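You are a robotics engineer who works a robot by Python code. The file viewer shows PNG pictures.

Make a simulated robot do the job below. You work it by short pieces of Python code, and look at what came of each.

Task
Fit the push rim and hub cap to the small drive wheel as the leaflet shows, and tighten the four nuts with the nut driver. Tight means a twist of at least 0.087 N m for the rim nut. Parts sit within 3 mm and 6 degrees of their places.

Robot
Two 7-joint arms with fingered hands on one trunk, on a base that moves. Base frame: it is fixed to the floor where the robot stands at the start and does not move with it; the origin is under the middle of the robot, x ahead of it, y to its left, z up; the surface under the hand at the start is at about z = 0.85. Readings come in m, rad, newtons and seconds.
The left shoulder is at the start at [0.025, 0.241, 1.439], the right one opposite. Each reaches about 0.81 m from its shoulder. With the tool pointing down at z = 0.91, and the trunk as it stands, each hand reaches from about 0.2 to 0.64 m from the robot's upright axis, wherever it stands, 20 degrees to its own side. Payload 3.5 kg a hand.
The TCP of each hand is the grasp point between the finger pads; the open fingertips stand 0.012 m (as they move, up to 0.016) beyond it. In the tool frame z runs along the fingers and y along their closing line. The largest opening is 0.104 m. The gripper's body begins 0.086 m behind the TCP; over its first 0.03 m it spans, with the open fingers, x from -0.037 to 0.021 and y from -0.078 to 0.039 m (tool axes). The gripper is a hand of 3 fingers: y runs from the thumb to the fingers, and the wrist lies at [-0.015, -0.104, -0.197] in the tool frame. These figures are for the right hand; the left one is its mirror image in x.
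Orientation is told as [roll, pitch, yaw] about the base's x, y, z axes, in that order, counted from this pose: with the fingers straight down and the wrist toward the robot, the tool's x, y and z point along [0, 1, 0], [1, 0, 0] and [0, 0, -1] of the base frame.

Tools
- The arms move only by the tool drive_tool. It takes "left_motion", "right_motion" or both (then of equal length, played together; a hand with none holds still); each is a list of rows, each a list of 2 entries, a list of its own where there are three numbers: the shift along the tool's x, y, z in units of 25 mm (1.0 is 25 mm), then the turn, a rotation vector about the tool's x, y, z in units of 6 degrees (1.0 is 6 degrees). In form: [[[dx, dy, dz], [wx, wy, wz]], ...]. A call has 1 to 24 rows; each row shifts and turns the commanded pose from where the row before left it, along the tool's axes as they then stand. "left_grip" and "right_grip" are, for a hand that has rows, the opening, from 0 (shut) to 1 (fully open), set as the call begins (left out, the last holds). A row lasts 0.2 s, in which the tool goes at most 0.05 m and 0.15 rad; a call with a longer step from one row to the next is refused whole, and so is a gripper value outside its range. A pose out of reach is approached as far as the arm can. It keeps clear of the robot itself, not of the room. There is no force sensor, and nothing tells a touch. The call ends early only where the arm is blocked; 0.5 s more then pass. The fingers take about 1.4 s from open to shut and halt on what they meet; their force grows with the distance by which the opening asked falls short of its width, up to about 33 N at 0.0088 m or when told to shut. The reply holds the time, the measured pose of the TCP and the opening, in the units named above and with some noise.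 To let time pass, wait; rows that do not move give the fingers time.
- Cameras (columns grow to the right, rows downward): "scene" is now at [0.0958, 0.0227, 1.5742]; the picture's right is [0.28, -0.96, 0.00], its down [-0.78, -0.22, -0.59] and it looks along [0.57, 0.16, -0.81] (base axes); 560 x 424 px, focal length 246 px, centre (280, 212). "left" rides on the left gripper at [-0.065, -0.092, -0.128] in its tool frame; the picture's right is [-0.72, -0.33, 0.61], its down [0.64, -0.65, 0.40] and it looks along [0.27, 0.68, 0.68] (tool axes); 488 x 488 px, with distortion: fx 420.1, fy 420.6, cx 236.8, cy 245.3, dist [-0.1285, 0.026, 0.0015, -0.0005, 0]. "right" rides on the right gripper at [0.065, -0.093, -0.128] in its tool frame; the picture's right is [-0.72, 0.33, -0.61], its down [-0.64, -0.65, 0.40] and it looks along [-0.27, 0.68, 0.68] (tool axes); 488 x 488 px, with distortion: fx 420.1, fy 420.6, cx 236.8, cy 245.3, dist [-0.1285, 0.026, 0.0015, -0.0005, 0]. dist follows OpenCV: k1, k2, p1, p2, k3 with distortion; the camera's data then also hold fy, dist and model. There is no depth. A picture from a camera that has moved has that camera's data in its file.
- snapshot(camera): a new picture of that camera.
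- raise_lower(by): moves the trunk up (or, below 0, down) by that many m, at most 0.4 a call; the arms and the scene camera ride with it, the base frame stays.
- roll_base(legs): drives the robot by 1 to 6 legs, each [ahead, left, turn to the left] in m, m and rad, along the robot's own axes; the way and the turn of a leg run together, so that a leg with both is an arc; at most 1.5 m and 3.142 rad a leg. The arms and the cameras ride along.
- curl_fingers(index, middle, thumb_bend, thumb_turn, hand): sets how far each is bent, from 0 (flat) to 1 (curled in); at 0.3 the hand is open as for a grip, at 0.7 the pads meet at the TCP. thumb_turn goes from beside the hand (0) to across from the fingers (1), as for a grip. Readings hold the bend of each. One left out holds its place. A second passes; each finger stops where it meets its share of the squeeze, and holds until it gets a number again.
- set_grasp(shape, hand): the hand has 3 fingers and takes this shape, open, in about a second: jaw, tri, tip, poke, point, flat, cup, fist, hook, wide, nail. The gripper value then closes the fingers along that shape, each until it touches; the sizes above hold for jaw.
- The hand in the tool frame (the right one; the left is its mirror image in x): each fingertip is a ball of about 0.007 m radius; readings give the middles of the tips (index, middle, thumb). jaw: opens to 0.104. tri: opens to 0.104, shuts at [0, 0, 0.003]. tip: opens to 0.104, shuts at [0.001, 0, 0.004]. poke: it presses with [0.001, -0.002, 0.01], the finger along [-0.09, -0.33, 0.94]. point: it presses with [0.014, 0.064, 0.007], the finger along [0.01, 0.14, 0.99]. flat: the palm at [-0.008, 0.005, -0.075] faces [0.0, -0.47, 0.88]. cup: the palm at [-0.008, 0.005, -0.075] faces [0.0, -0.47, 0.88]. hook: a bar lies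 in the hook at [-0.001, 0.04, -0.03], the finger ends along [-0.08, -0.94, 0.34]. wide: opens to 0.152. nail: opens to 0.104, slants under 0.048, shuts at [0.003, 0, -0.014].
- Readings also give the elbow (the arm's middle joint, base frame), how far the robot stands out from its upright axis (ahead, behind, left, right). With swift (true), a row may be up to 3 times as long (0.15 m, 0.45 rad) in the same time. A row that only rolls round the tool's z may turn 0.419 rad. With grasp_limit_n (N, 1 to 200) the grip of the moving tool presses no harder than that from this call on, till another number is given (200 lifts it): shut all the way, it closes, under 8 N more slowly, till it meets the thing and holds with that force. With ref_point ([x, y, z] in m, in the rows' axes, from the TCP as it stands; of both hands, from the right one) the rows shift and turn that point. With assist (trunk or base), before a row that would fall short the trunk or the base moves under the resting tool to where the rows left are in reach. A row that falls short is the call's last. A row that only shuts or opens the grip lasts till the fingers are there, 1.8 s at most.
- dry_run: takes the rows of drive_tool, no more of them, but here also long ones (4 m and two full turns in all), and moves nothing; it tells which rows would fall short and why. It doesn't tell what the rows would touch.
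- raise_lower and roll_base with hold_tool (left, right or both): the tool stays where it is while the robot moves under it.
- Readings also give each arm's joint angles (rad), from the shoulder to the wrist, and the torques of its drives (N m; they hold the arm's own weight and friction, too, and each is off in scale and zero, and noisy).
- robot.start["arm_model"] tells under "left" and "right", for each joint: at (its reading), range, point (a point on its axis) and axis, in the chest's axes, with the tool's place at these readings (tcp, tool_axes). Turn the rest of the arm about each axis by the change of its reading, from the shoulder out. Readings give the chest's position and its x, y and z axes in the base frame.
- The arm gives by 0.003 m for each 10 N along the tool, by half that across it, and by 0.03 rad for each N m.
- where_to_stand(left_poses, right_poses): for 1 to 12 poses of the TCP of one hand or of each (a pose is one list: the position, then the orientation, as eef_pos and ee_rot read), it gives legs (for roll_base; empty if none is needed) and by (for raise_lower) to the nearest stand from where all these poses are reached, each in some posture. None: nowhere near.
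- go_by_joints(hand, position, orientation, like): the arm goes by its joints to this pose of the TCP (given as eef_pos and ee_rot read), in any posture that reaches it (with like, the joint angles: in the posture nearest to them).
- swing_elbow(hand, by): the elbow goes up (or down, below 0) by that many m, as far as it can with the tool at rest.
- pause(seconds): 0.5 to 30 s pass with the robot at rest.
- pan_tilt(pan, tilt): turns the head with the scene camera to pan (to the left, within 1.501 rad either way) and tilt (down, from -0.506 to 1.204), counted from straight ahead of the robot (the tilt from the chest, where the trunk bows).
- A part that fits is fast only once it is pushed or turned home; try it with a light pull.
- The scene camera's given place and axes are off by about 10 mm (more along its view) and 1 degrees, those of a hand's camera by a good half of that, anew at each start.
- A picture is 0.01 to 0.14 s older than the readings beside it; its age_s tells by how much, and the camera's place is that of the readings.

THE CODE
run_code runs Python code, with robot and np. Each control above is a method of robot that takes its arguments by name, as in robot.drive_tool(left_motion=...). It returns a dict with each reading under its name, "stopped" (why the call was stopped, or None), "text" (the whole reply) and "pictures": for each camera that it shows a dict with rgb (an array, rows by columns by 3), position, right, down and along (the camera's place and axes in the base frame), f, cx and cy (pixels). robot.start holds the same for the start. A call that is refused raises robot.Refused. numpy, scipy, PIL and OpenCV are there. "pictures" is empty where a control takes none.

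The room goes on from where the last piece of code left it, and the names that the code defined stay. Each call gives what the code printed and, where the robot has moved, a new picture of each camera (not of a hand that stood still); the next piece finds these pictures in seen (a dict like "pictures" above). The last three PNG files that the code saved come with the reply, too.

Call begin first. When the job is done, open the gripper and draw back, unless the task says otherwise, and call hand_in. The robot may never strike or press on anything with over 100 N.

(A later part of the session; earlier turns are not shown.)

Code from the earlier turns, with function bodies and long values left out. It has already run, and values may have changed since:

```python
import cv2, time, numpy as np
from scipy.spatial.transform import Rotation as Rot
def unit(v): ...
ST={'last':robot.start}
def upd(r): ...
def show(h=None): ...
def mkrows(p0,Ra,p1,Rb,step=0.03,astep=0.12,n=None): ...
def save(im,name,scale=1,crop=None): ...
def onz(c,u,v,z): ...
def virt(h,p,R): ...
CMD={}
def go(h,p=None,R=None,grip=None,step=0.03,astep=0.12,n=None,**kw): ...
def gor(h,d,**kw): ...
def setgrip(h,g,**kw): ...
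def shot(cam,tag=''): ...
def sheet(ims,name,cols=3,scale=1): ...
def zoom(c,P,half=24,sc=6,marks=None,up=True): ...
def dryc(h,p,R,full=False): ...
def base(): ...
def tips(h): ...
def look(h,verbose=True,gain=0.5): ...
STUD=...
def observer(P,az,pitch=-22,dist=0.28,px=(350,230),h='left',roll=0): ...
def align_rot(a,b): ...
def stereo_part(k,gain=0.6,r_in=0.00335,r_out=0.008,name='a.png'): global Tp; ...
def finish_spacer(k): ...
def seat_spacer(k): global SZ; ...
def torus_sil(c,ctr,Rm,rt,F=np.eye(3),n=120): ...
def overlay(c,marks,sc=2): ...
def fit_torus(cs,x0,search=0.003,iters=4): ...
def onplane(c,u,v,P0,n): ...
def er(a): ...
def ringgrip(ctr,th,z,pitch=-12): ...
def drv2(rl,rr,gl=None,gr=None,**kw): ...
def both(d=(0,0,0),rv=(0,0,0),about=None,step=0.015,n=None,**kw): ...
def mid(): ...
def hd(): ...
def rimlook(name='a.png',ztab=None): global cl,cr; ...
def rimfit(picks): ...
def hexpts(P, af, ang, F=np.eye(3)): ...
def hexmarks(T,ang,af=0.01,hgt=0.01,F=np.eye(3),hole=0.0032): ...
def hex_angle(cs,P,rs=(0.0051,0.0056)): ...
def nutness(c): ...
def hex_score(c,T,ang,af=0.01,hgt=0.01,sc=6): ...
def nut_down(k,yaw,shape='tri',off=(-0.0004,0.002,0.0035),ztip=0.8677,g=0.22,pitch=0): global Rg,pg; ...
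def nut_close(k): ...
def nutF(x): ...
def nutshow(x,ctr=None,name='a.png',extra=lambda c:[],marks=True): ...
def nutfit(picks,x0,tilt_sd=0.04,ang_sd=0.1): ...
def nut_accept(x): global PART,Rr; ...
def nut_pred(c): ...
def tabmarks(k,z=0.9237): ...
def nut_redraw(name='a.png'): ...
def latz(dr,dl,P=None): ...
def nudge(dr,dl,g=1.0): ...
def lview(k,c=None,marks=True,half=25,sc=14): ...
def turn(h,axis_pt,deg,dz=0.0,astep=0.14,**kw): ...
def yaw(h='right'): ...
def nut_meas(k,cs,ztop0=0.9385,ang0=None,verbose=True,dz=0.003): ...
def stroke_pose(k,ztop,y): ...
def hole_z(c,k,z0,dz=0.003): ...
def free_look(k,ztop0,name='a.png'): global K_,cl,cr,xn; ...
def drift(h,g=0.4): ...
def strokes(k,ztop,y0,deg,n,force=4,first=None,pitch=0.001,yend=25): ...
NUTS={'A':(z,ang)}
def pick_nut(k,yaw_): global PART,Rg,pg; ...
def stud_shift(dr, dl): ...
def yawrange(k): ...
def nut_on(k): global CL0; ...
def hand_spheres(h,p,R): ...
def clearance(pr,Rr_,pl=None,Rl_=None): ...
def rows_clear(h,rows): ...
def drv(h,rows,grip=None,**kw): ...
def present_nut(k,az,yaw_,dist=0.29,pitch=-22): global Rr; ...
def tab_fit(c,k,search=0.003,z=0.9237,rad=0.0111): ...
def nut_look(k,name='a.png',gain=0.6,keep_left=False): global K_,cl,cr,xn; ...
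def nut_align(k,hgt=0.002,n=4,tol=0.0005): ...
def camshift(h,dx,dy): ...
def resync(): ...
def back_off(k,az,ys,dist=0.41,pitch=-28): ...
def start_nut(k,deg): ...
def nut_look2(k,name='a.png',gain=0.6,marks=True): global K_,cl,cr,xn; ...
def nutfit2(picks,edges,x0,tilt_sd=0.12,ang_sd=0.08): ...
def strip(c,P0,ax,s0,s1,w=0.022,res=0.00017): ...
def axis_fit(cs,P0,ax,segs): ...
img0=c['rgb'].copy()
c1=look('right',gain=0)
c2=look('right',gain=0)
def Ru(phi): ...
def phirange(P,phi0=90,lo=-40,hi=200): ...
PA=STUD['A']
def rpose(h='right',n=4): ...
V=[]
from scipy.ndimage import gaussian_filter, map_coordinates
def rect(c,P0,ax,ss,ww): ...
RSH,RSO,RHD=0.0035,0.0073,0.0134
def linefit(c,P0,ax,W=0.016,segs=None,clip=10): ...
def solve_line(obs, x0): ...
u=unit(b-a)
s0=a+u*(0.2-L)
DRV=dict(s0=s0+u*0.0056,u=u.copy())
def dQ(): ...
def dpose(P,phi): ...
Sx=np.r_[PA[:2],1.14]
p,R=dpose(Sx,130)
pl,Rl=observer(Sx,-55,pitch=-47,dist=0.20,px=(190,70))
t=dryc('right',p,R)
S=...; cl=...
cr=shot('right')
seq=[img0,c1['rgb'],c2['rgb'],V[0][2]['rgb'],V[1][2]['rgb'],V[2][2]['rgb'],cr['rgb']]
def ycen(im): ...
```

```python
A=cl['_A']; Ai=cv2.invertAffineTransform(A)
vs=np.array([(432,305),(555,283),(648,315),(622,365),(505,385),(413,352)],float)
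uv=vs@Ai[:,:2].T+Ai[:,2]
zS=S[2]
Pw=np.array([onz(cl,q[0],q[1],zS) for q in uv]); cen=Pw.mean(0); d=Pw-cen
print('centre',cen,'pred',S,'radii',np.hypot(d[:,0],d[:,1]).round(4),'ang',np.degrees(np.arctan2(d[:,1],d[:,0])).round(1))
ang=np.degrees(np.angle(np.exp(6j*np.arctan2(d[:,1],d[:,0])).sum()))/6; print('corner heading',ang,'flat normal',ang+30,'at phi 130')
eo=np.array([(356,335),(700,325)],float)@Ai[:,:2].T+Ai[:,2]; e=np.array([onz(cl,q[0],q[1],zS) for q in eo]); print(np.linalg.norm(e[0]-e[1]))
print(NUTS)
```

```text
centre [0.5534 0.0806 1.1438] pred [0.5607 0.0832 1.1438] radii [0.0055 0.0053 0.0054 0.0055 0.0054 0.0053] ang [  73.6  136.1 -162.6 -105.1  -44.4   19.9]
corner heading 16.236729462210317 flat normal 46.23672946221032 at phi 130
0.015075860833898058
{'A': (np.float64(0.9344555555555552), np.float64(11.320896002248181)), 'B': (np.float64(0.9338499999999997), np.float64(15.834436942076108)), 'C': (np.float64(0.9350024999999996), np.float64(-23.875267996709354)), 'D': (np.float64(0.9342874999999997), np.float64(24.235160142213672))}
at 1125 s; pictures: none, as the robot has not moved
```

```python
HEXOFF=-24.0
UP=np.array([0,0,1.])
def nut_lat(c,k,ztop=0.9342):
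    P0=np.r_[STUD[k][:2],ztop-0.010]; res=0.00005; ss=np.arange(0.002,0.009,0.0005); ww=np.arange(-0.011,0.011,res)
    im,ok,n=rect(c,P0-UP*0.06,UP,ss+0.06,ww)
    y=(0.5*(im[...,0]+im[...,1])-im[...,2]); t=im.mean(-1)+25
    prof=(y/t).mean(1); g=np.gradient(gaussian_filter(prof,4))
    best=max(((g[i-h]-g[i+h],i,h) for i in range(160,281) for h in range(96,120)))
    d=ww[best[1]]; Pn=P0+UP*0.006+n*d; o=np.array(c['position'])
    return dict(P=Pn,n=n,d=d,w=best[2]*res,o=o,N=unit(np.cross(Pn-o,UP)),score=best[0])
def obsL(k,az,dist=0.26,pitch=-30):
    pl,Rl=observer(STUD[k]+[0,0,0.015],az,pitch=pitch,dist=dist,px=(370,290)); return pl,Rl
def left_arc(k,az0,az1,**kw):
    n=max(1,int(np.ceil(abs(az1-az0)/7))); rows=[]; pp,Rp=CMD['left']
    for a in np.linspace(az0,az1,n+1)[1:]:
        p,R=obsL(k,a,**kw); rows+=mkrows(pp,Rp,p,R,step=0.04,astep=0.14); pp,Rp=p,R
    return drv('left',rows)
def drv_guess():
    p,R=rpose(n=3); return p+R@DRV['s0'],R@DRV['u'],p,R
def view(k,S,U,W=0.012):
    c=look('left',False,gain=0); f=linefit(c,S-U*0.0,U,W=W); return c,f,nut_lat(c,k)
def two_view(k,vs,S,U):
    # returns socket axis relative to the nut: offset at socket end, and tilt
    A=[];b0=[];b1=[]
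    for c,f,nl in vs:
        n=f['n'].copy(); n[2]=0; n=unit(n)
        def at(z):
            t=(z-f['A'][2])/(f['B'][2]-f['A'][2]); return f['A']+t*(f['B']-f['A'])
        A.append(n[:2]); sg=nl['n']@n
        b0.append(n@(at(S[2])-np.r_[STUD[k][:2],S[2]])-nl['d']*sg); b1.append(n@(at(S[2]+0.1)-at(S[2]))/0.1)
    A=np.array(A); off=np.linalg.lstsq(A,np.array(b0),rcond=None)[0]; tl=np.linalg.lstsq(A,np.array(b1),rcond=None)[0]
    return off,tl,np.array(b0),np.array(b1)
def vshow(k,vs,S,name='a.png',half=40,sc=5):
    ims=[]
    for c,f,nl in vs:
        ax=unit(f['B']-f['A']); mk=[np.array([f['A']+f['n']*s*RSO,f['A']+ax*0.022+f['n']*s*RSO]) for s in (-1,1)]
        mk+=[np.array([nl['P']+nl['n']*s*nl['w']+UP*z for z in (-0.004,0.004)]) for s in (-1,1)]+[f['A'],nl['P']+UP*0.004]
        ims.append(zoom(c,np.r_[STUD[k][:2],0.94],half=half,sc=sc,marks=mk))
    sheet(ims,name,len(ims))
go('left',*obsL('A',-45))
p,R=dpose(np.r_[PA[:2],1.0],156); go('right',p,R,step=0.02,astep=0.06)
p,R=dpose(np.r_[PA[:2],0.946],156); go('right',p,R,step=0.01,astep=0.06)
S,U,pr,Rr=drv_guess(); print(S,U,tips('right'))
v1=view('A',S,U)
print(dryc('left',*obsL('A',-115)),clearance(pr,Rr,*obsL('A',-115)))
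vshow('A',[v1],S); print(v1[1]['d'],v1[1]['score'],v1[2]['d'],v1[2]['w'])
```

```text
[0.5594 0.0831 0.9471] [0.0014 0.0002 1.    ] [[ 0.007   0.019   0.0035]
 [-0.0093  0.0187  0.0046]
 [-0.0002 -0.0211  0.0031]]
every row is in reach 0.03425819298650745
(np.float64(0.008949999999999994), np.float64(0.0037499999999999955)) 23.58683087940904 -0.0002000000000000647 0.00525
at 1130 s; pictures: scene, right, left, a.png
```

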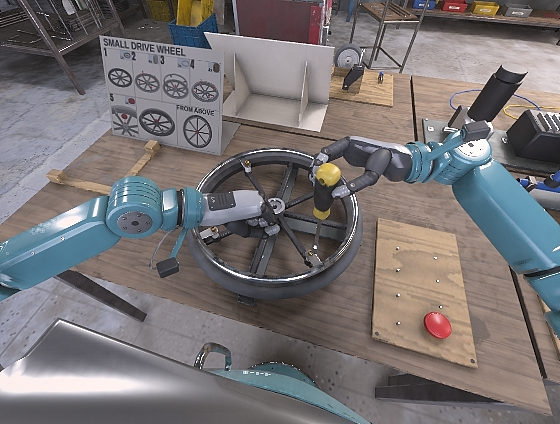

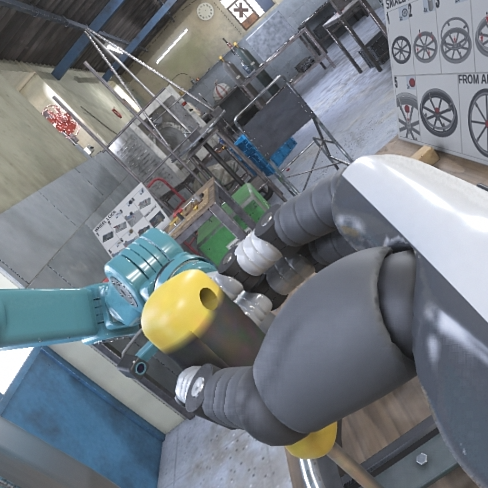

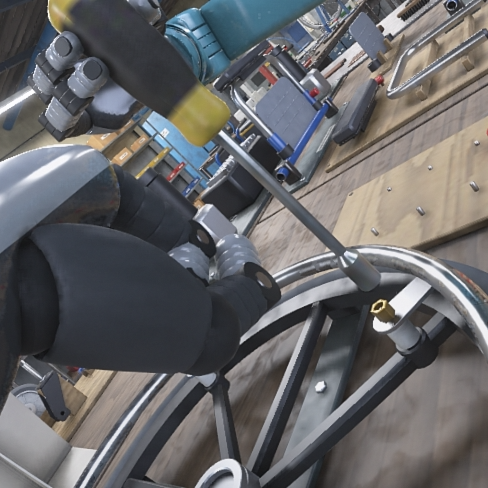

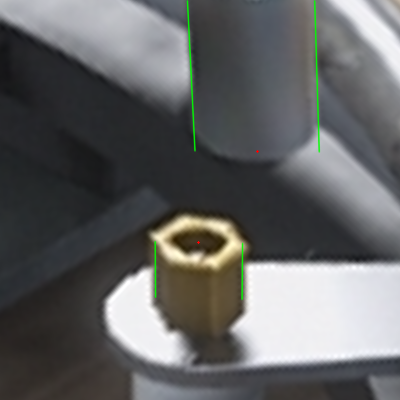

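```python
left_arc('A',-45,-115)
v2=view('A',S,U)
off,tl,b0,b1=two_view('A',[v1,v2],S,U); print('off mm',off*1e3,'tilt deg',np.degrees(tl),b0*1e3,np.degrees(b1),[v[1]['score'] for v in (v1,v2)],[(v[2]['d'],v[2]['w']) for v in (v1,v2)])
vshow('A',[v1,v2],S); print(tips('right'))
```

```text
off mm [-2.1325 -7.2522] tilt deg [0.8354 2.4005] [ 6.8476 -0.8182] [-2.3524  0.1513] [np.float64(23.58683087940904), np.float64(17.625739385141166)] [(np.float64(-0.0002000000000000647), 0.00525), (np.float64(-0.0003000000000000641), 0.00545)]
[[ 0.007   0.019   0.0035]
 [-0.0093  0.0187  0.0046]
 [-0.0002 -0.0211  0.0031]]
at 1133 s; pictures: scene, left, a.png
```

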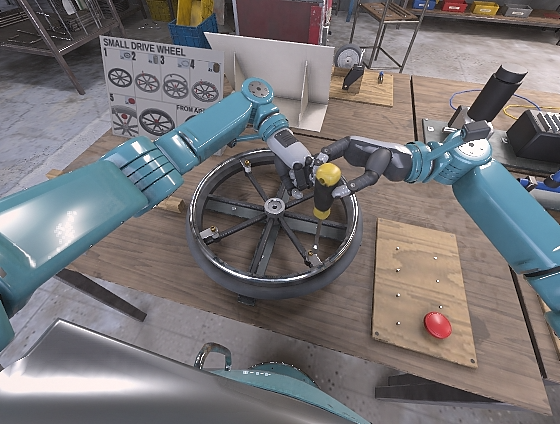

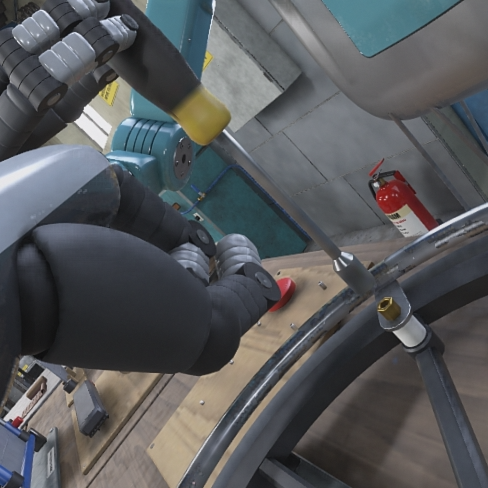

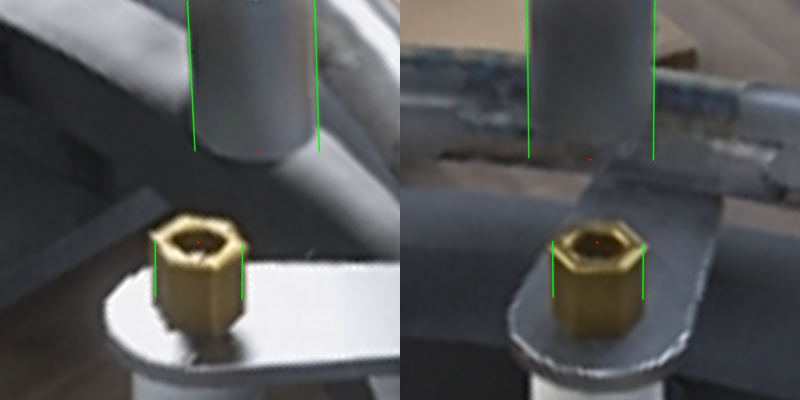

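```python
def absorb(k,off,tl,S,pr,Rr):
    Sw=np.r_[STUD[k][:2]+off,S[2]]; Uw=unit(np.r_[tl,1.])
    DRV['s0']=Rr.T@(Sw-pr); DRV['u']=Rr.T@Uw
    return Sw,Uw
def dcorrect(k,Sw,Uw,z,gt=1.0,**kw):
    Q=align_rot(Uw,UP); Q=Rot.from_rotvec(gt*Rot.from_matrix(Q).as_rotvec()).as_matrix()
    pc,Rc=CMD['right']; go('right',np.r_[STUD[k][:2],z]+Q@(pc-Sw),Q@Rc,step=0.004,astep=0.02,**kw)
Sw,Uw=absorb('A',off,tl,S,pr,Rr); print(DRV)
dcorrect('A',Sw,Uw,0.9405)
S,U,pr,Rr=drv_guess(); print(S,U,tips('right'))
v2=view('A',S,U,W=0.008); left_arc('A',-115,-45); v1=view('A',S,U,W=0.008)
off,tl,b0,b1=two_view('A',[v1,v2],S,U); print('off mm',off*1e3,'tilt deg',np.degrees(tl),b0*1e3,np.degrees(b1),[v[1]['score'] for v in (v1,v2)])
vshow('A',[v1,v2],S,half=30,sc=8); print(tips('right'))
```

```text
{'s0': array([-0.1973, -0.0121,  0.0163]), 'u': array([ 0.9958,  0.0621, -0.0668])}
[0.5601 0.0798 0.9412] [-0.0023  0.0067  1.    ] [[ 0.007   0.019   0.0035]
 [-0.0093  0.0187  0.0046]
 [-0.0002 -0.0211  0.0031]]
off mm [3.7304 6.7972] tilt deg [-1.3335 -3.1301] [-7.5197 -0.8745] [3.2014 0.047 ] [np.float64(10.860639299343712), np.float64(16.607617731848535)]
[[ 0.0086  0.0192  0.0029]
 [-0.0065  0.0202  0.0039]
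 [-0.0031 -0.0207  0.003 ]]
at 1136 s; pictures: scene, right, left, a.png
```

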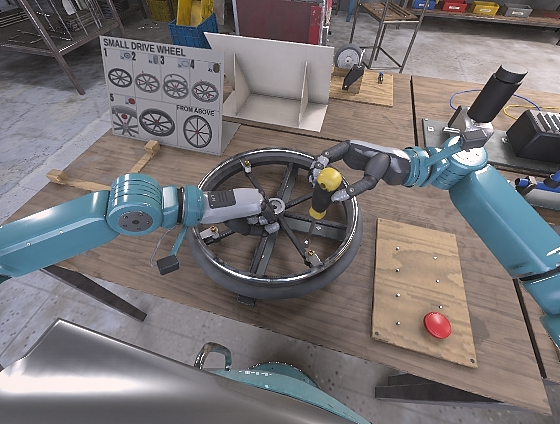

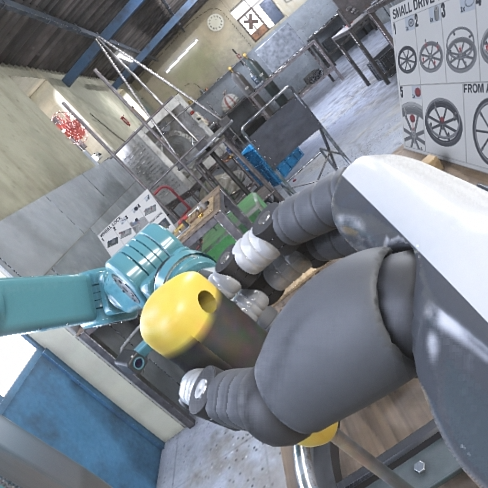

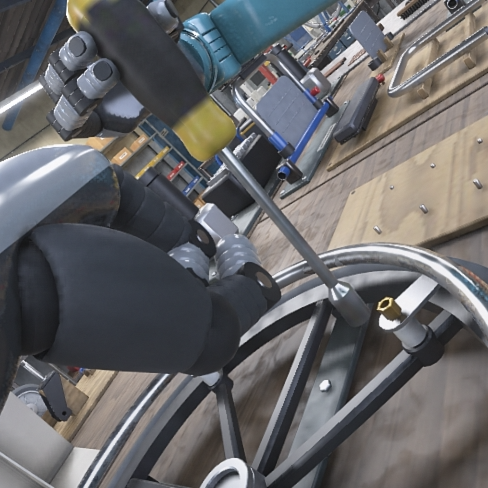

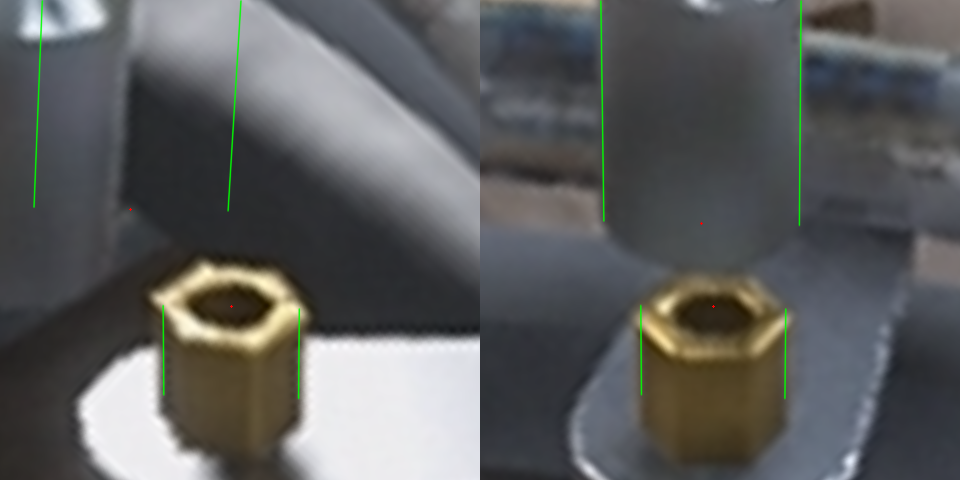

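```python
gor('right',[0,0,0.015],step=0.008)
S,U,pr,Rr=drv_guess()
for i in range(8):
    c=look('left',False,gain=0); f=linefit(c,S,U,W=0.022)
    print(ST['last']['time'] if 'time' in ST['last'] else '',np.round(np.array(f['d'])*1e3,2),round(f['score'],1),(tips('right')*1e3).round(1).tolist())
    upd(robot.pause(seconds=1.0))
print(ST['last']['text'])
```

```text
[-12.1   -4.35] 24.2 [[9.6, 19.5, 3.3], [-6.5, 20.2, 3.9], [-0.7, -21.4, 3.2]]
 [-0.5  -0.95] 25.0 [[8.9, 19.5, 3.2], [-6.5, 20.2, 3.9], [1.1, -20.9, 2.6]]
 [-0.95 -0.65] 24.6 [[8.9, 19.5, 3.2], [-6.5, 20.2, 3.9], [1.1, -20.9, 2.6]]
 [-0.6  -1.05] 25.0 [[8.9, 19.5, 3.2], [-6.5, 20.2, 3.9], [1.1, -20.9, 2.6]]
 [-1.  -0.7] 24.9 [[8.9, 19.5, 3.2], [-6.5, 20.2, 3.9], [1.1, -20.9, 2.6]]
 [5.7  1.05] 23.0 [[9.8, 19.5, 4.2], [-9.0, 19.8, 3.4], [1.1, -20.9, 2.6]]
 [6.2  1.15] 23.1 [[9.8, 19.5, 4.2], [-9.0, 19.8, 3.4], [0.9, -20.2, 2.7]]
 [5.7  0.45] 23.4 [[9.8, 19.5, 4.2], [-9.0, 19.8, 3.4], [0.6, -20.5, 2.8]]
time_s: 1145.4
left_eef_pos: [0.5382, 0.1662, 1.0139]
left_ee_rot: [0.003, -0.521, -0.878]
left_finger_gap: 0.0
left_shape: fist
left_bend: [1.0, 1.0, 0.86, 0.85]
left_fingertips: [[-0.0055, -0.0045, -0.058], [0.0104, -0.007, -0.057], [-0.0184, 0.0165, -0.0187]]
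left_joint angles: [0.223, 0.984, -0.557, 2.358, 0.993, -0.576, -0.094]
left_joint torques: [4.27, 4.37, 6.0, 2.72, 0.1, 0.75, 0.16]
left_elbow: [0.2232, 0.5124, 1.1031]
right_eef_pos: [0.5599, 0.0805, 1.1544]
right_ee_rot: [1.505, -0.061, 1.149]
right_finger_gap: 0.023
right_shape: tri
right_bend: [0.61, 0.6, 0.61, 1.0]
right_fingertips: [[0.0098, 0.0195, 0.0042], [-0.009, 0.0198, 0.0034], [-0.0013, -0.0198, 0.0031]]
right_joint angles: [0.934, 0.389, -0.848, 1.424, 2.33, -1.264, 0.152]
right_joint torques: [10.99, -0.27, 4.78, 3.05, 1.05, 0.33, 0.07]
right_elbow: [0.494, -0.284, 1.1031]
trunk travel left (down, up): [-0.373, 0.381]
robot x, y, heading: [0.1788, 0.0188, 0.119]
stands out: [0.554, 0.24, 0.558, 0.412]
chest position: [0.2088, 0.0218, 1.2783]
chest axes: [[0.9905, 0.1146, -0.0764], [-0.115, 0.9934, 0.0], [0.0759, 0.0088, 0.9971]]
head pan, tilt: [0.279, 0.941]
at 1145 s; pictures: scene, right
```

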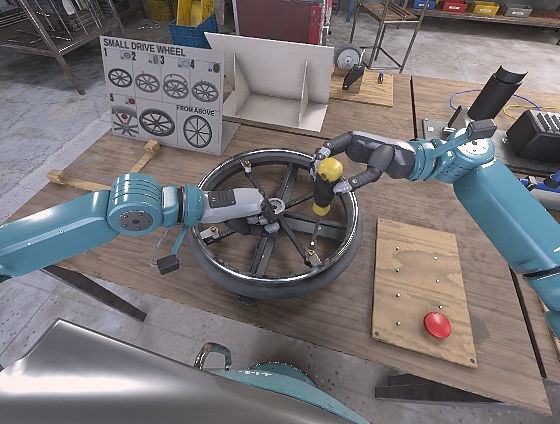

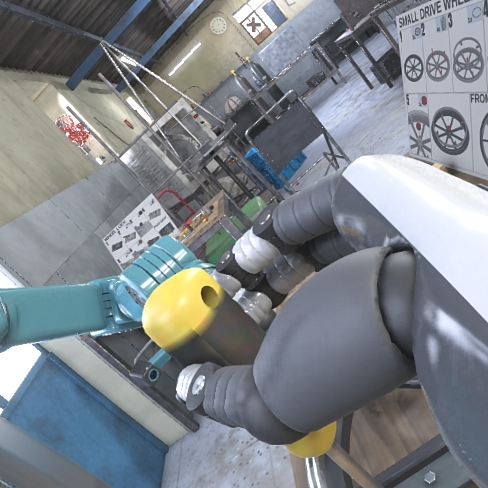

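```python
cs=shot('scene')
for q in [(398,251),(398,269),(398,295),(398,322),(437,255),(438,281),(445,309),(418,268)]: print(q,onz(cs,*q,0.862).round(3))
DRV['s0']=np.array([-0.1975,-0.006,0.0165]); DRV['u']=unit(np.array([0.997,0.035,-0.068]))
TB=np.array([0.655,-0.150,0.86])
gor('right',[0,0,0.03],step=0.01)
p,R=dpose(TB+[0,0,0.125],135); print(dryc('right',p,R)); go('right',p,R,step=0.02,astep=0.06)
p,R=dpose(TB+[0,0,0.02],135); print(dryc('right',p,R)); go('right',p,R,step=0.015,astep=0.06)
cl=look('left',False,gain=0); S,U,pr,Rr=drv_guess()
f=linefit(cl,S,U,W=0.022); print(S,f['d'],f['score'])
sheet([zoom(cl,S,half=40,sc=6),zoom(shot('scene'),S,half=40,sc=6)],'a.png',2)
```

```text
(398, 251) [ 0.675 -0.107  0.862]
(398, 269) [ 0.626 -0.113  0.862]
(398, 295) [ 0.563 -0.12   0.862]
(398, 322) [ 0.505 -0.127  0.862]
(437, 255) [ 0.701 -0.197  0.862]
(438, 281) [ 0.631 -0.201  0.862]
(445, 309) [ 0.571 -0.217  0.862]
(418, 268) [ 0.647 -0.156  0.862]
every row is in reach
note: pose error right [-1.476   4.6002  3.5464] [ 0.0528 -0.2708  0.0177]
every row is in reach
[ 0.6563 -0.1479  0.8807] (np.float64(0.011000000000000183), np.float64(0.003500000000000142)) 20.56672578968348
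at 1152 s; pictures: scene, right, a.png
```

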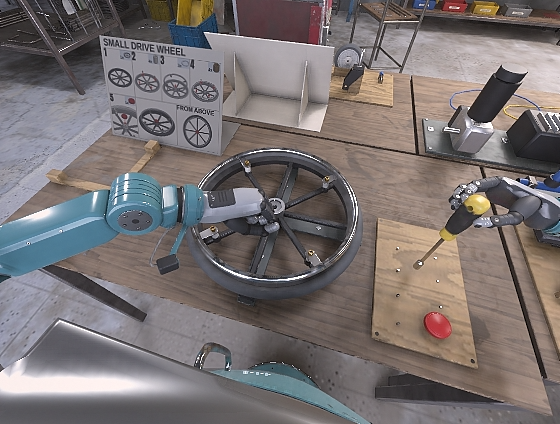

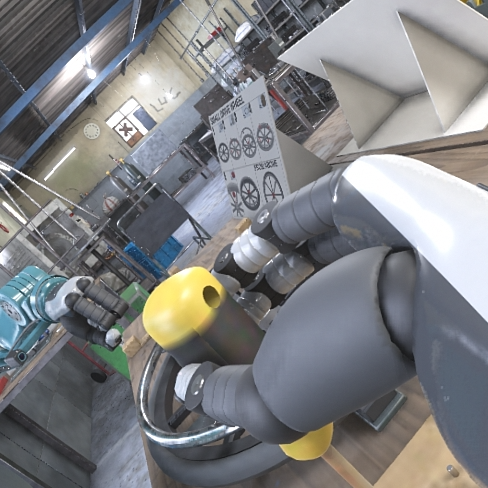

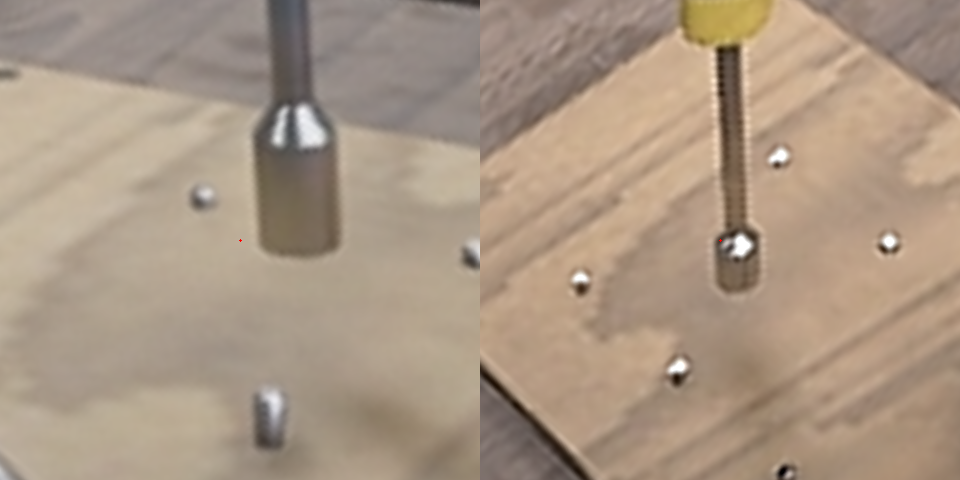

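```python
gor('right',[0,0,-0.0175],step=0.006)
def watch(n=10,dt=1.0,W=0.022):
    S,U,pr,Rr=drv_guess(); out=[]
    for i in range(n):
        c=look('left',False,gain=0); f=linefit(c,S,U,W=W); r=ST['last']
        print(round(r['time_s'],1),np.round(np.array(f['d'])*1e3,1),round(f['score'],1),r['right_finger_gap'],r['right_bend'],(tips('right')*1e3).round(1).tolist())
        if i<n-1: upd(robot.pause(seconds=dt))
    return c,S
setgrip('right',0.0,grasp_limit_n=200)
c,S=watch(14)
save(zoom(c,S,half=40,sc=6),'a.png')
```

```text
1153.3 [13.   4.1] 20.1 0.0217 [0.63, 0.61, 0.6, 1.0] [[9.1, 17.2, 3.3], [-10.0, 18.6, 4.6], [-0.7, -20.7, 2.7]]
1154.3 [21.4  7.1] 20.0 0.0218 [0.63, 0.61, 0.6, 1.0] [[8.8, 17.0, 2.8], [-11.2, 19.5, 3.6], [-0.7, -20.7, 2.7]]
1155.3 [5.  2.1] 21.3 0.0199 [0.64, 0.6, 0.62, 1.0] [[9.4, 15.9, 3.0], [-7.8, 18.2, 4.2], [-2.2, -19.5, 3.3]]
1156.3 [4.5 1.6] 20.9 0.0199 [0.64, 0.6, 0.62, 1.0] [[9.4, 15.9, 3.0], [-7.8, 18.2, 4.2], [-2.2, -19.5, 3.3]]
1157.3 [8.2 2.5] 20.3 0.0192 [0.64, 0.6, 0.6, 1.0] [[9.7, 15.6, 3.1], [-4.9, 18.8, 4.5], [-0.1, -20.8, 3.3]]
1158.3 [14.7  4.8] 20.7 0.0193 [0.64, 0.6, 0.6, 1.0] [[9.7, 15.6, 3.1], [-4.9, 18.8, 4.5], [1.1, -21.1, 2.9]]
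1159.3 [21.8  8.6] 8.7 0.0193 [0.63, 0.61, 0.6, 1.0] [[8.9, 16.7, 3.0], [-5.4, 18.5, 4.7], [3.2, -21.3, 2.4]]
1160.3 [21.9  8.7] 8.2 0.0193 [0.63, 0.61, 0.6, 1.0] [[8.9, 16.7, 3.0], [-5.4, 18.5, 4.7], [3.2, -21.3, 2.4]]
1161.3 [21.7  7.3] 20.8 0.0195 [0.63, 0.61, 0.6, 1.0] [[8.9, 16.7, 3.0], [-7.3, 18.8, 3.9], [1.8, -20.2, 2.9]]
1162.3 [21.5  7.1] 20.1 0.0195 [0.63, 0.61, 0.6, 1.0] [[8.9, 16.7, 3.0], [-7.3, 18.8, 3.9], [1.8, -20.2, 2.9]]
1163.3 [13.3  4.6] 20.1 0.0197 [0.63, 0.61, 0.6, 1.0] [[9.0, 16.7, 3.4], [-7.3, 18.8, 3.9], [0.4, -19.8, 3.3]]
1164.3 [13.2  4.6] 20.2 0.0197 [0.63, 0.61, 0.6, 1.0] [[9.0, 16.7, 3.4], [-7.3, 18.8, 3.9], [0.4, -19.8, 3.3]]
1165.3 [14.   4.8] 20.6 0.0196 [0.63, 0.61, 0.6, 1.0] [[9.0, 16.7, 3.4], [-8.2, 19.3, 4.1], [0.4, -19.8, 3.3]]
1166.3 [14.2  5. ] 20.6 0.0196 [0.63, 0.61, 0.6, 1.0] [[9.0, 16.7, 3.4], [-8.2, 19.3, 4.1], [0.4, -19.8, 3.3]]
at 1166 s; pictures: scene, right, a.png
```

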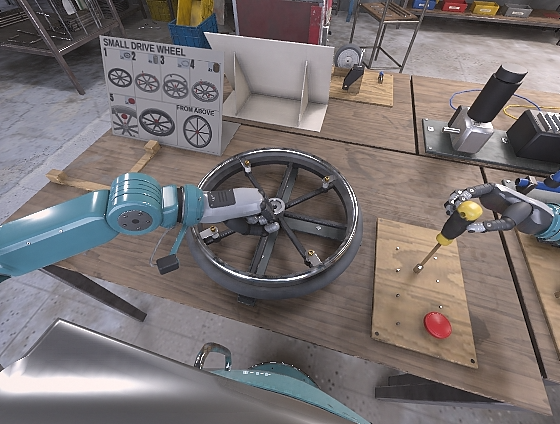

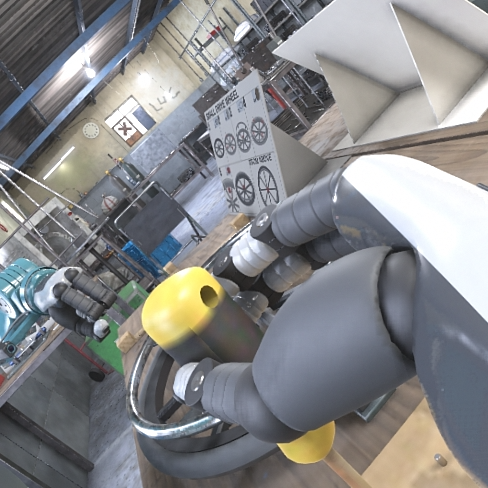

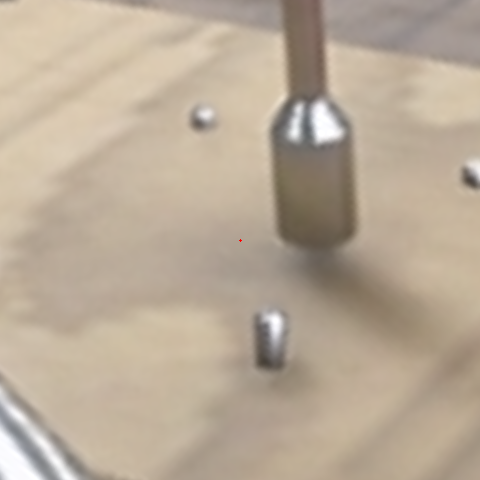

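```python
setgrip('right',0.0,grasp_limit_n=10)
c,S=watch(14,W=0.03)
save(zoom(c,S,half=40,sc=6),'a.png')
```

```text
1167.0 [14.4  5.1] 19.4 0.0203 [0.62, 0.6, 0.61, 1.0] [[9.2, 17.1, 4.5], [-9.6, 19.0, 5.1], [0.5, -21.0, 3.5]]
1168.0 [17.   6.1] 19.7 0.0231 [0.62, 0.6, 0.61, 1.0] [[8.7, 18.1, 3.3], [-8.6, 20.1, 3.9], [0.5, -21.0, 3.5]]
1169.0 [16.8  6. ] 19.5 0.0233 [0.62, 0.6, 0.61, 1.0] [[8.7, 18.1, 3.3], [-8.6, 20.1, 3.9], [0.5, -21.0, 3.5]]
1170.0 [16.4  5.6] 19.2 0.0233 [0.62, 0.6, 0.61, 1.0] [[8.7, 18.1, 3.3], [-8.6, 20.1, 3.9], [0.5, -21.0, 3.5]]
1171.0 [12.8  4.7] 19.4 0.0233 [0.62, 0.6, 0.61, 1.0] [[8.7, 18.1, 3.3], [-8.6, 20.1, 3.9], [-1.7, -20.9, 2.8]]
1172.0 [12.8  4.6] 20.0 0.0233 [0.62, 0.6, 0.61, 1.0] [[8.7, 18.1, 3.3], [-8.6, 20.1, 3.9], [-1.7, -20.9, 2.8]]
1173.0 [12.8  4.7] 20.0 0.0233 [0.62, 0.6, 0.61, 1.0] [[8.7, 18.1, 3.3], [-8.6, 20.1, 3.9], [-1.7, -20.9, 2.8]]
1174.0 [12.8  4.7] 19.8 0.0233 [0.62, 0.6, 0.61, 1.0] [[8.7, 18.1, 3.3], [-8.6, 20.1, 3.9], [-1.7, -20.9, 2.8]]
1175.0 [12.9  4.5] 20.4 0.024 [0.62, 0.6, 0.61, 1.0] [[8.7, 18.1, 3.3], [-8.6, 20.1, 3.9], [0.3, -21.0, 3.0]]
1176.0 [12.9  4.5] 20.3 0.024 [0.62, 0.6, 0.61, 1.0] [[8.7, 18.1, 3.3], [-8.6, 20.1, 3.9], [0.3, -21.0, 3.0]]
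1177.0 [13.   4.7] 19.7 0.024 [0.62, 0.6, 0.61, 1.0] [[8.7, 18.1, 3.3], [-8.6, 20.1, 3.9], [0.3, -21.0, 3.0]]
1178.0 [13.1  4.7] 20.3 0.024 [0.62, 0.6, 0.61, 1.0] [[8.7, 18.1, 3.3], [-8.6, 20.1, 3.9], [0.3, -21.0, 3.0]]
1179.0 [13.3  4.9] 19.7 0.024 [0.62, 0.6, 0.61, 1.0] [[8.7, 18.1, 3.3], [-8.6, 20.1, 3.9], [0.3, -21.0, 3.0]]
1180.0 [13.   4.6] 20.3 0.024 [0.62, 0.6, 0.61, 1.0] [[8.7, 18.1, 3.3], [-8.6, 20.1, 3.9], [0.3, -21.0, 3.0]]
at 1180 s; pictures: scene, right, a.png
```

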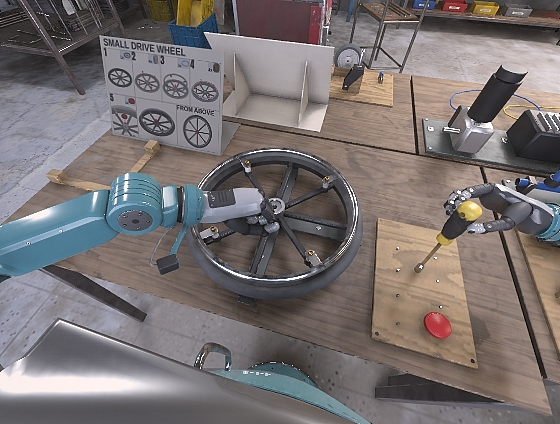

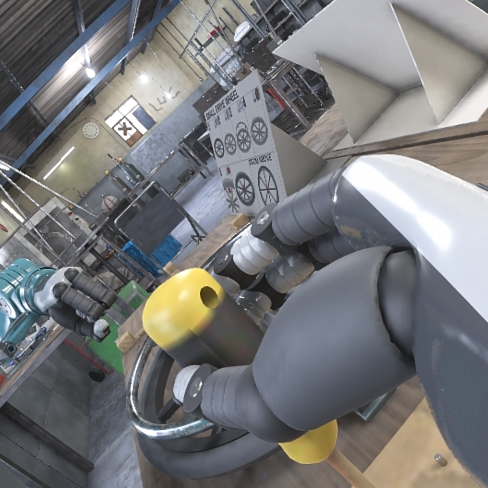

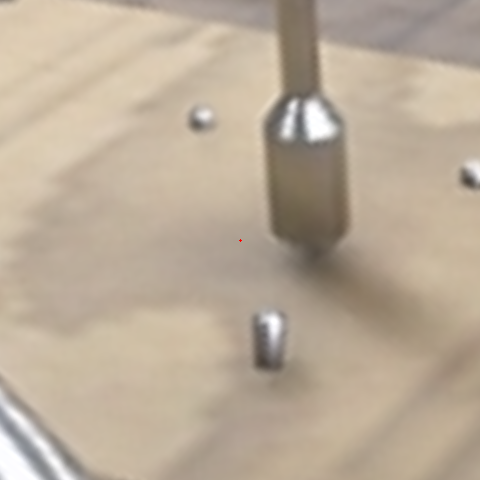

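```python
z0=zoom(c,S,half=30,sc=8)
gor('right',[0,0,0.012],step=0.004)
c,S=watch(12,W=0.03)
sheet([z0,zoom(c,S,half=30,sc=8)],'a.png',2)
```

```text
1181.2 [15.7  4.8] 18.3 0.0225 [0.61, 0.6, 0.61, 1.0] [[8.4, 18.3, 3.7], [-8.6, 20.1, 3.9], [0.6, -21.5, 3.2]]
1182.2 [14.3  4.3] 18.4 0.0228 [0.61, 0.6, 0.61, 1.0] [[8.4, 18.3, 3.7], [-8.6, 20.1, 3.9], [0.1, -21.4, 3.0]]
1183.2 [15.   5.1] 18.1 0.0228 [0.61, 0.6, 0.61, 1.0] [[8.4, 18.3, 3.7], [-8.6, 20.1, 3.9], [0.1, -21.4, 3.0]]
1184.2 [15.1  5.2] 18.3 0.0228 [0.61, 0.6, 0.61, 1.0] [[8.4, 18.3, 3.7], [-8.6, 20.1, 3.9], [0.1, -21.4, 3.0]]
1185.2 [14.5  4.6] 18.4 0.0228 [0.61, 0.6, 0.61, 1.0] [[8.4, 18.3, 3.7], [-8.6, 20.1, 3.9], [0.1, -21.4, 3.0]]
1186.2 [15.2  5.2] 17.7 0.0228 [0.61, 0.6, 0.61, 1.0] [[8.4, 18.3, 3.7], [-8.6, 20.1, 3.9], [0.1, -21.4, 3.0]]
1187.2 [10.2  3.5] 18.7 0.0227 [0.61, 0.6, 0.61, 1.0] [[8.4, 18.3, 3.7], [-9.2, 19.9, 4.6], [-0.8, -21.1, 2.7]]
1188.2 [9.5 2.7] 18.8 0.0227 [0.61, 0.6, 0.61, 1.0] [[8.4, 18.3, 3.7], [-9.2, 19.9, 4.6], [-0.8, -21.1, 2.7]]
1189.2 [11.1  3.6] 18.2 0.0228 [0.61, 0.6, 0.61, 1.0] [[8.4, 18.3, 3.7], [-9.2, 19.9, 4.6], [-0.8, -21.1, 2.7]]
1190.2 [15.3  5.1] 18.4 0.0214 [0.61, 0.6, 0.62, 1.0] [[8.4, 18.3, 3.7], [-8.5, 20.3, 3.9], [0.2, -21.2, 4.1]]
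1191.2 [15.1  4.9] 18.8 0.0214 [0.61, 0.6, 0.62, 1.0] [[8.4, 18.3, 3.7], [-8.5, 20.3, 3.9], [0.2, -21.2, 4.1]]
1192.2 [15.6  5.4] 19.0 0.0214 [0.61, 0.6, 0.62, 1.0] [[8.4, 18.3, 3.7], [-8.5, 20.3, 3.9], [0.2, -21.2, 4.1]]
at 1192 s; pictures: scene, right, a.png
```

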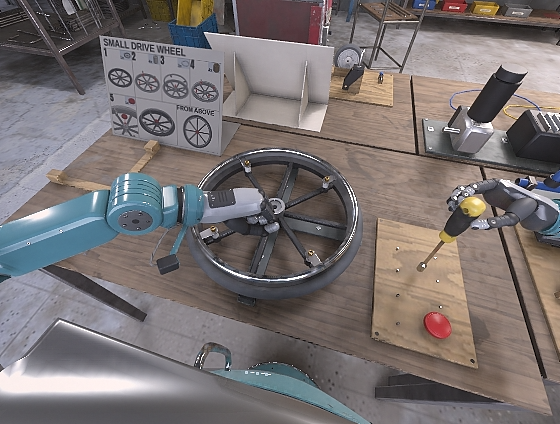

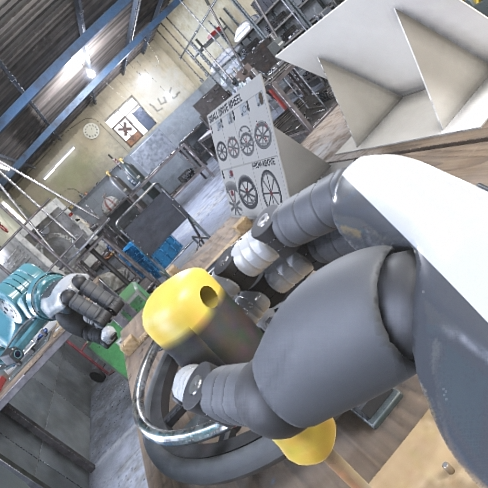

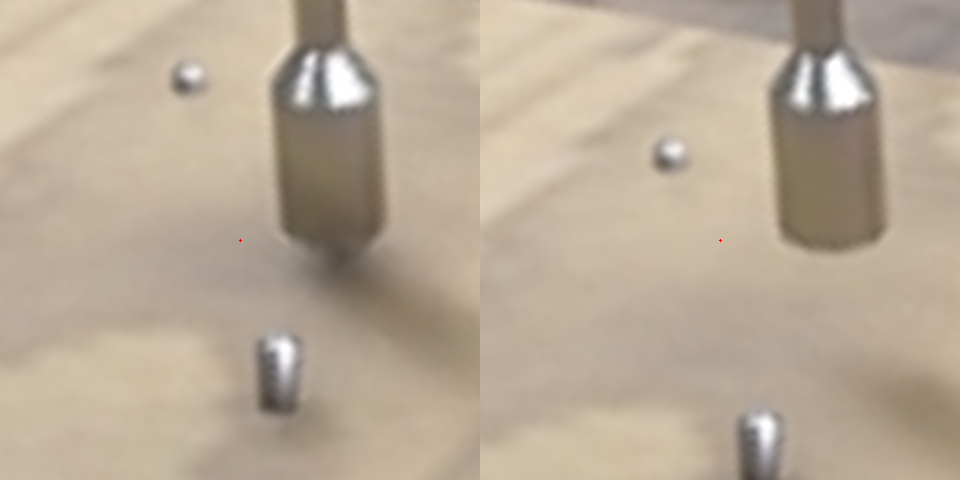

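```python
gor('right',[0,0,-0.010],step=0.004)
setgrip('right',0.0,grasp_limit_n=16)
c,S=watch(2,W=0.03); z0=zoom(c,S,half=30,sc=8)
r=upd(robot.curl_fingers(hand='right',thumb_turn=1.0)); print(r['stopped'])
c,S=watch(12,W=0.03)
sheet([z0,zoom(c,S,half=30,sc=8)],'a.png',2); print(ST['last']['right_shape'])
```

```text
1193.7 [14.3  5.5] 19.2 0.0215 [0.62, 0.6, 0.62, 1.0] [[8.4, 18.3, 3.7], [-8.5, 20.3, 3.9], [0.2, -21.2, 4.1]]
1194.7 [13.2  4.9] 18.5 0.0213 [0.62, 0.6, 0.62, 1.0] [[8.4, 18.3, 3.7], [-9.2, 19.9, 4.3], [0.2, -21.2, 4.1]]
None
1195.7 [12.6  2.6] 20.0 0.0247 [0.6, 0.58, 0.62, 1.0] [[8.7, 20.2, 3.4], [-8.4, 22.5, 4.6], [0.2, -19.1, 2.7]]
1196.7 [11.3  3.1] 20.0 0.0247 [0.6, 0.58, 0.62, 1.0] [[8.7, 20.2, 3.4], [-8.4, 22.5, 4.6], [-0.8, -19.4, 1.7]]
1197.7 [11.1  2.9] 19.4 0.0247 [0.6, 0.58, 0.62, 1.0] [[8.7, 20.2, 3.4], [-8.4, 22.5, 4.6], [-0.8, -19.4, 1.7]]
1198.7 [11.   2.9] 19.7 0.0247 [0.6, 0.58, 0.62, 1.0] [[8.7, 20.2, 3.4], [-8.4, 22.5, 4.6], [-0.8, -19.4, 1.7]]
1199.7 [11.1  2.9] 20.1 0.0247 [0.6, 0.58, 0.62, 1.0] [[8.7, 20.2, 3.4], [-8.4, 22.5, 4.6], [-0.8, -19.4, 1.7]]
1200.7 [11.   2.9] 19.5 0.0247 [0.6, 0.58, 0.62, 1.0] [[8.7, 20.2, 3.4], [-8.4, 22.5, 4.6], [-0.8, -19.4, 1.7]]
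1201.7 [10.8  2.7] 19.9 0.0247 [0.6, 0.58, 0.62, 1.0] [[8.7, 20.2, 3.4], [-8.4, 22.5, 4.6], [-0.8, -19.4, 1.7]]
1202.7 [11.4  3.2] 19.8 0.0247 [0.6, 0.58, 0.62, 1.0] [[8.7, 20.2, 3.4], [-8.4, 22.5, 4.6], [-0.8, -19.4, 1.7]]
1203.7 [11.   2.8] 19.9 0.0247 [0.6, 0.58, 0.62, 1.0] [[8.7, 20.2, 3.4], [-8.4, 22.5, 4.6], [-0.8, -19.4, 1.7]]
1204.7 [11.   2.8] 19.6 0.0247 [0.6, 0.58, 0.62, 1.0] [[8.7, 20.2, 3.4], [-8.4, 22.5, 4.6], [-0.8, -19.4, 1.7]]
1205.7 [11.2  3. ] 19.0 0.0247 [0.6, 0.58, 0.62, 1.0] [[8.7, 20.2, 3.4], [-8.4, 22.5, 4.6], [-0.8, -19.4, 1.7]]
1206.7 [11.4  3.2] 19.9 0.0247 [0.6, 0.58, 0.62, 1.0] [[8.7, 20.2, 3.4], [-8.4, 22.5, 4.6], [-0.8, -19.4, 1.7]]
fingers
at 1207 s; pictures: scene, right, a.png
```

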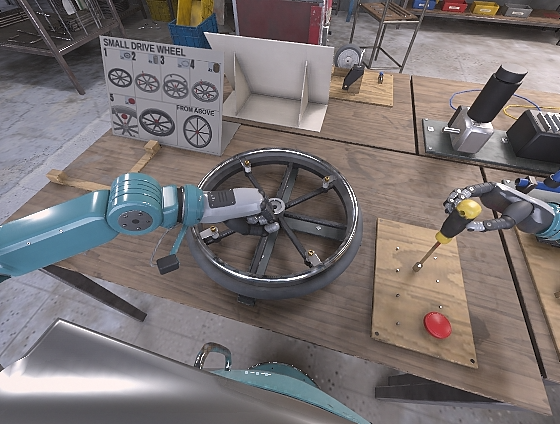

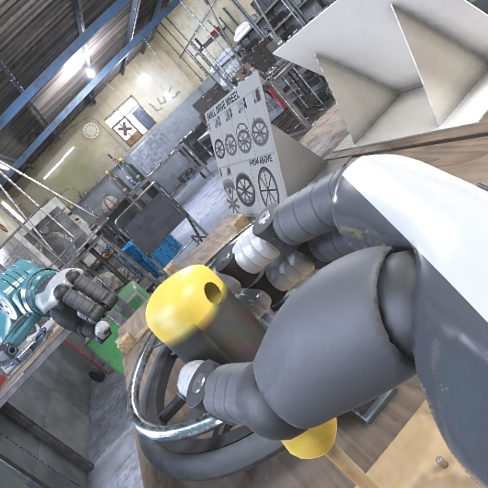

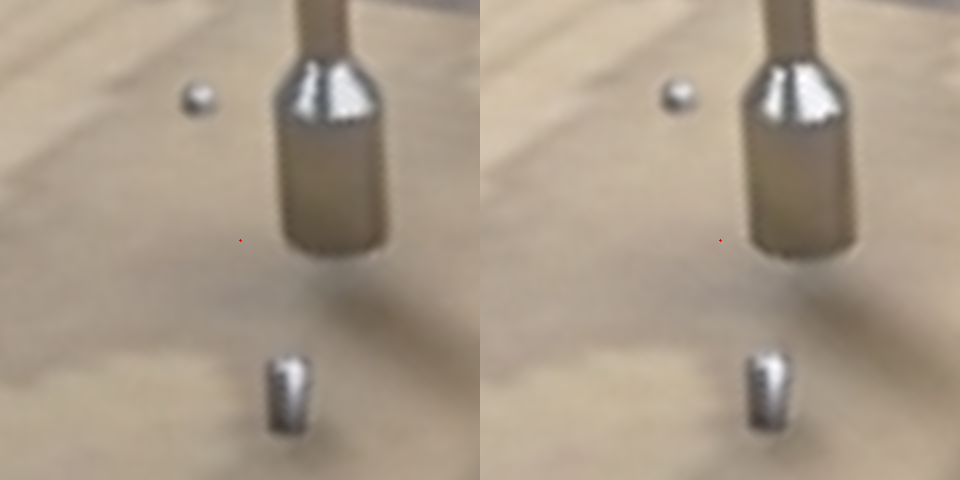

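```python
ims=[]
gor('right',[0,0,0.008],step=0.008); c,S=watch(2,W=0.03); ims.append(zoom(c,S,half=30,sc=6))
gor('right',[0,0,-0.008],step=0.008); c,S=watch(2,W=0.03); ims.append(zoom(c,S,half=30,sc=6)); print(ST['last']['right_shape'])
setgrip('right',0.0,grasp_limit_n=20); c,S=watch(3,W=0.03); ims.append(zoom(c,S,half=30,sc=6)); print(ST['last']['right_shape'])
r=upd(robot.curl_fingers(hand='right',thumb_turn=1.0)); c,S=watch(6,W=0.03); ims.append(zoom(c,S,half=30,sc=6)); print(ST['last']['right_shape'])
sheet(ims,'a.png',4)
```

```text
1207.5 [11.4  2.1] 19.4 0.0247 [0.6, 0.58, 0.62, 1.0] [[8.7, 20.2, 3.4], [-8.4, 22.5, 4.6], [-0.8, -19.4, 1.7]]
1208.5 [11.   1.7] 19.2 0.0247 [0.6, 0.58, 0.62, 1.0] [[8.7, 20.2, 3.4], [-8.4, 22.5, 4.6], [-0.8, -19.4, 1.7]]
1209.3 [11.7  3.5] 19.4 0.0247 [0.6, 0.58, 0.62, 1.0] [[8.7, 20.2, 3.4], [-8.4, 22.5, 4.6], [-0.8, -19.4, 1.7]]
1210.3 [10.7  2.5] 20.2 0.0247 [0.6, 0.58, 0.62, 1.0] [[8.7, 20.2, 3.4], [-8.4, 22.5, 4.6], [-0.8, -19.4, 1.7]]
fingers
1210.8 [9.5 2.6] 19.5 0.0232 [0.61, 0.58, 0.62, 1.0] [[9.3, 19.1, 3.7], [-8.4, 22.5, 4.6], [-0.2, -19.3, 2.7]]
1211.8 [10.2  2.6] 20.7 0.023 [0.61, 0.59, 0.62, 1.0] [[9.3, 19.1, 3.7], [-8.4, 22.5, 4.6], [-0.2, -19.3, 2.7]]
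1212.8 [10.   2.4] 19.4 0.023 [0.61, 0.59, 0.62, 1.0] [[9.3, 19.1, 3.7], [-8.4, 22.5, 4.6], [-0.2, -19.3, 2.7]]
tri
1213.7 [17.8  4.2] 19.3 0.0247 [0.59, 0.58, 0.62, 1.0] [[9.4, 20.9, 4.2], [-8.4, 22.5, 4.6], [1.1, -17.7, 3.4]]
1214.7 [17.7  3.8] 19.3 0.0246 [0.59, 0.58, 0.63, 1.0] [[9.4, 20.9, 4.2], [-8.4, 22.5, 4.6], [1.1, -17.7, 3.4]]
1215.7 [17.6  3.7] 18.6 0.0246 [0.59, 0.58, 0.63, 1.0] [[9.4, 20.9, 4.2], [-8.4, 22.5, 4.6], [1.1, -17.7, 3.4]]
1216.7 [18.4  4.4] 18.6 0.0246 [0.59, 0.58, 0.63, 1.0] [[9.4, 20.9, 4.2], [-8.4, 22.5, 4.6], [1.1, -17.7, 3.4]]
1217.7 [18.   4.1] 19.4 0.0246 [0.59, 0.58, 0.63, 1.0] [[9.4, 20.9, 4.2], [-8.4, 22.5, 4.6], [1.1, -17.7, 3.4]]
1218.7 [18.   4.1] 17.9 0.0246 [0.59, 0.58, 0.63, 1.0] [[9.4, 20.9, 4.2], [-8.4, 22.5, 4.6], [1.1, -17.7, 3.4]]
fingers
at 1219 s; pictures: scene, a.png
```

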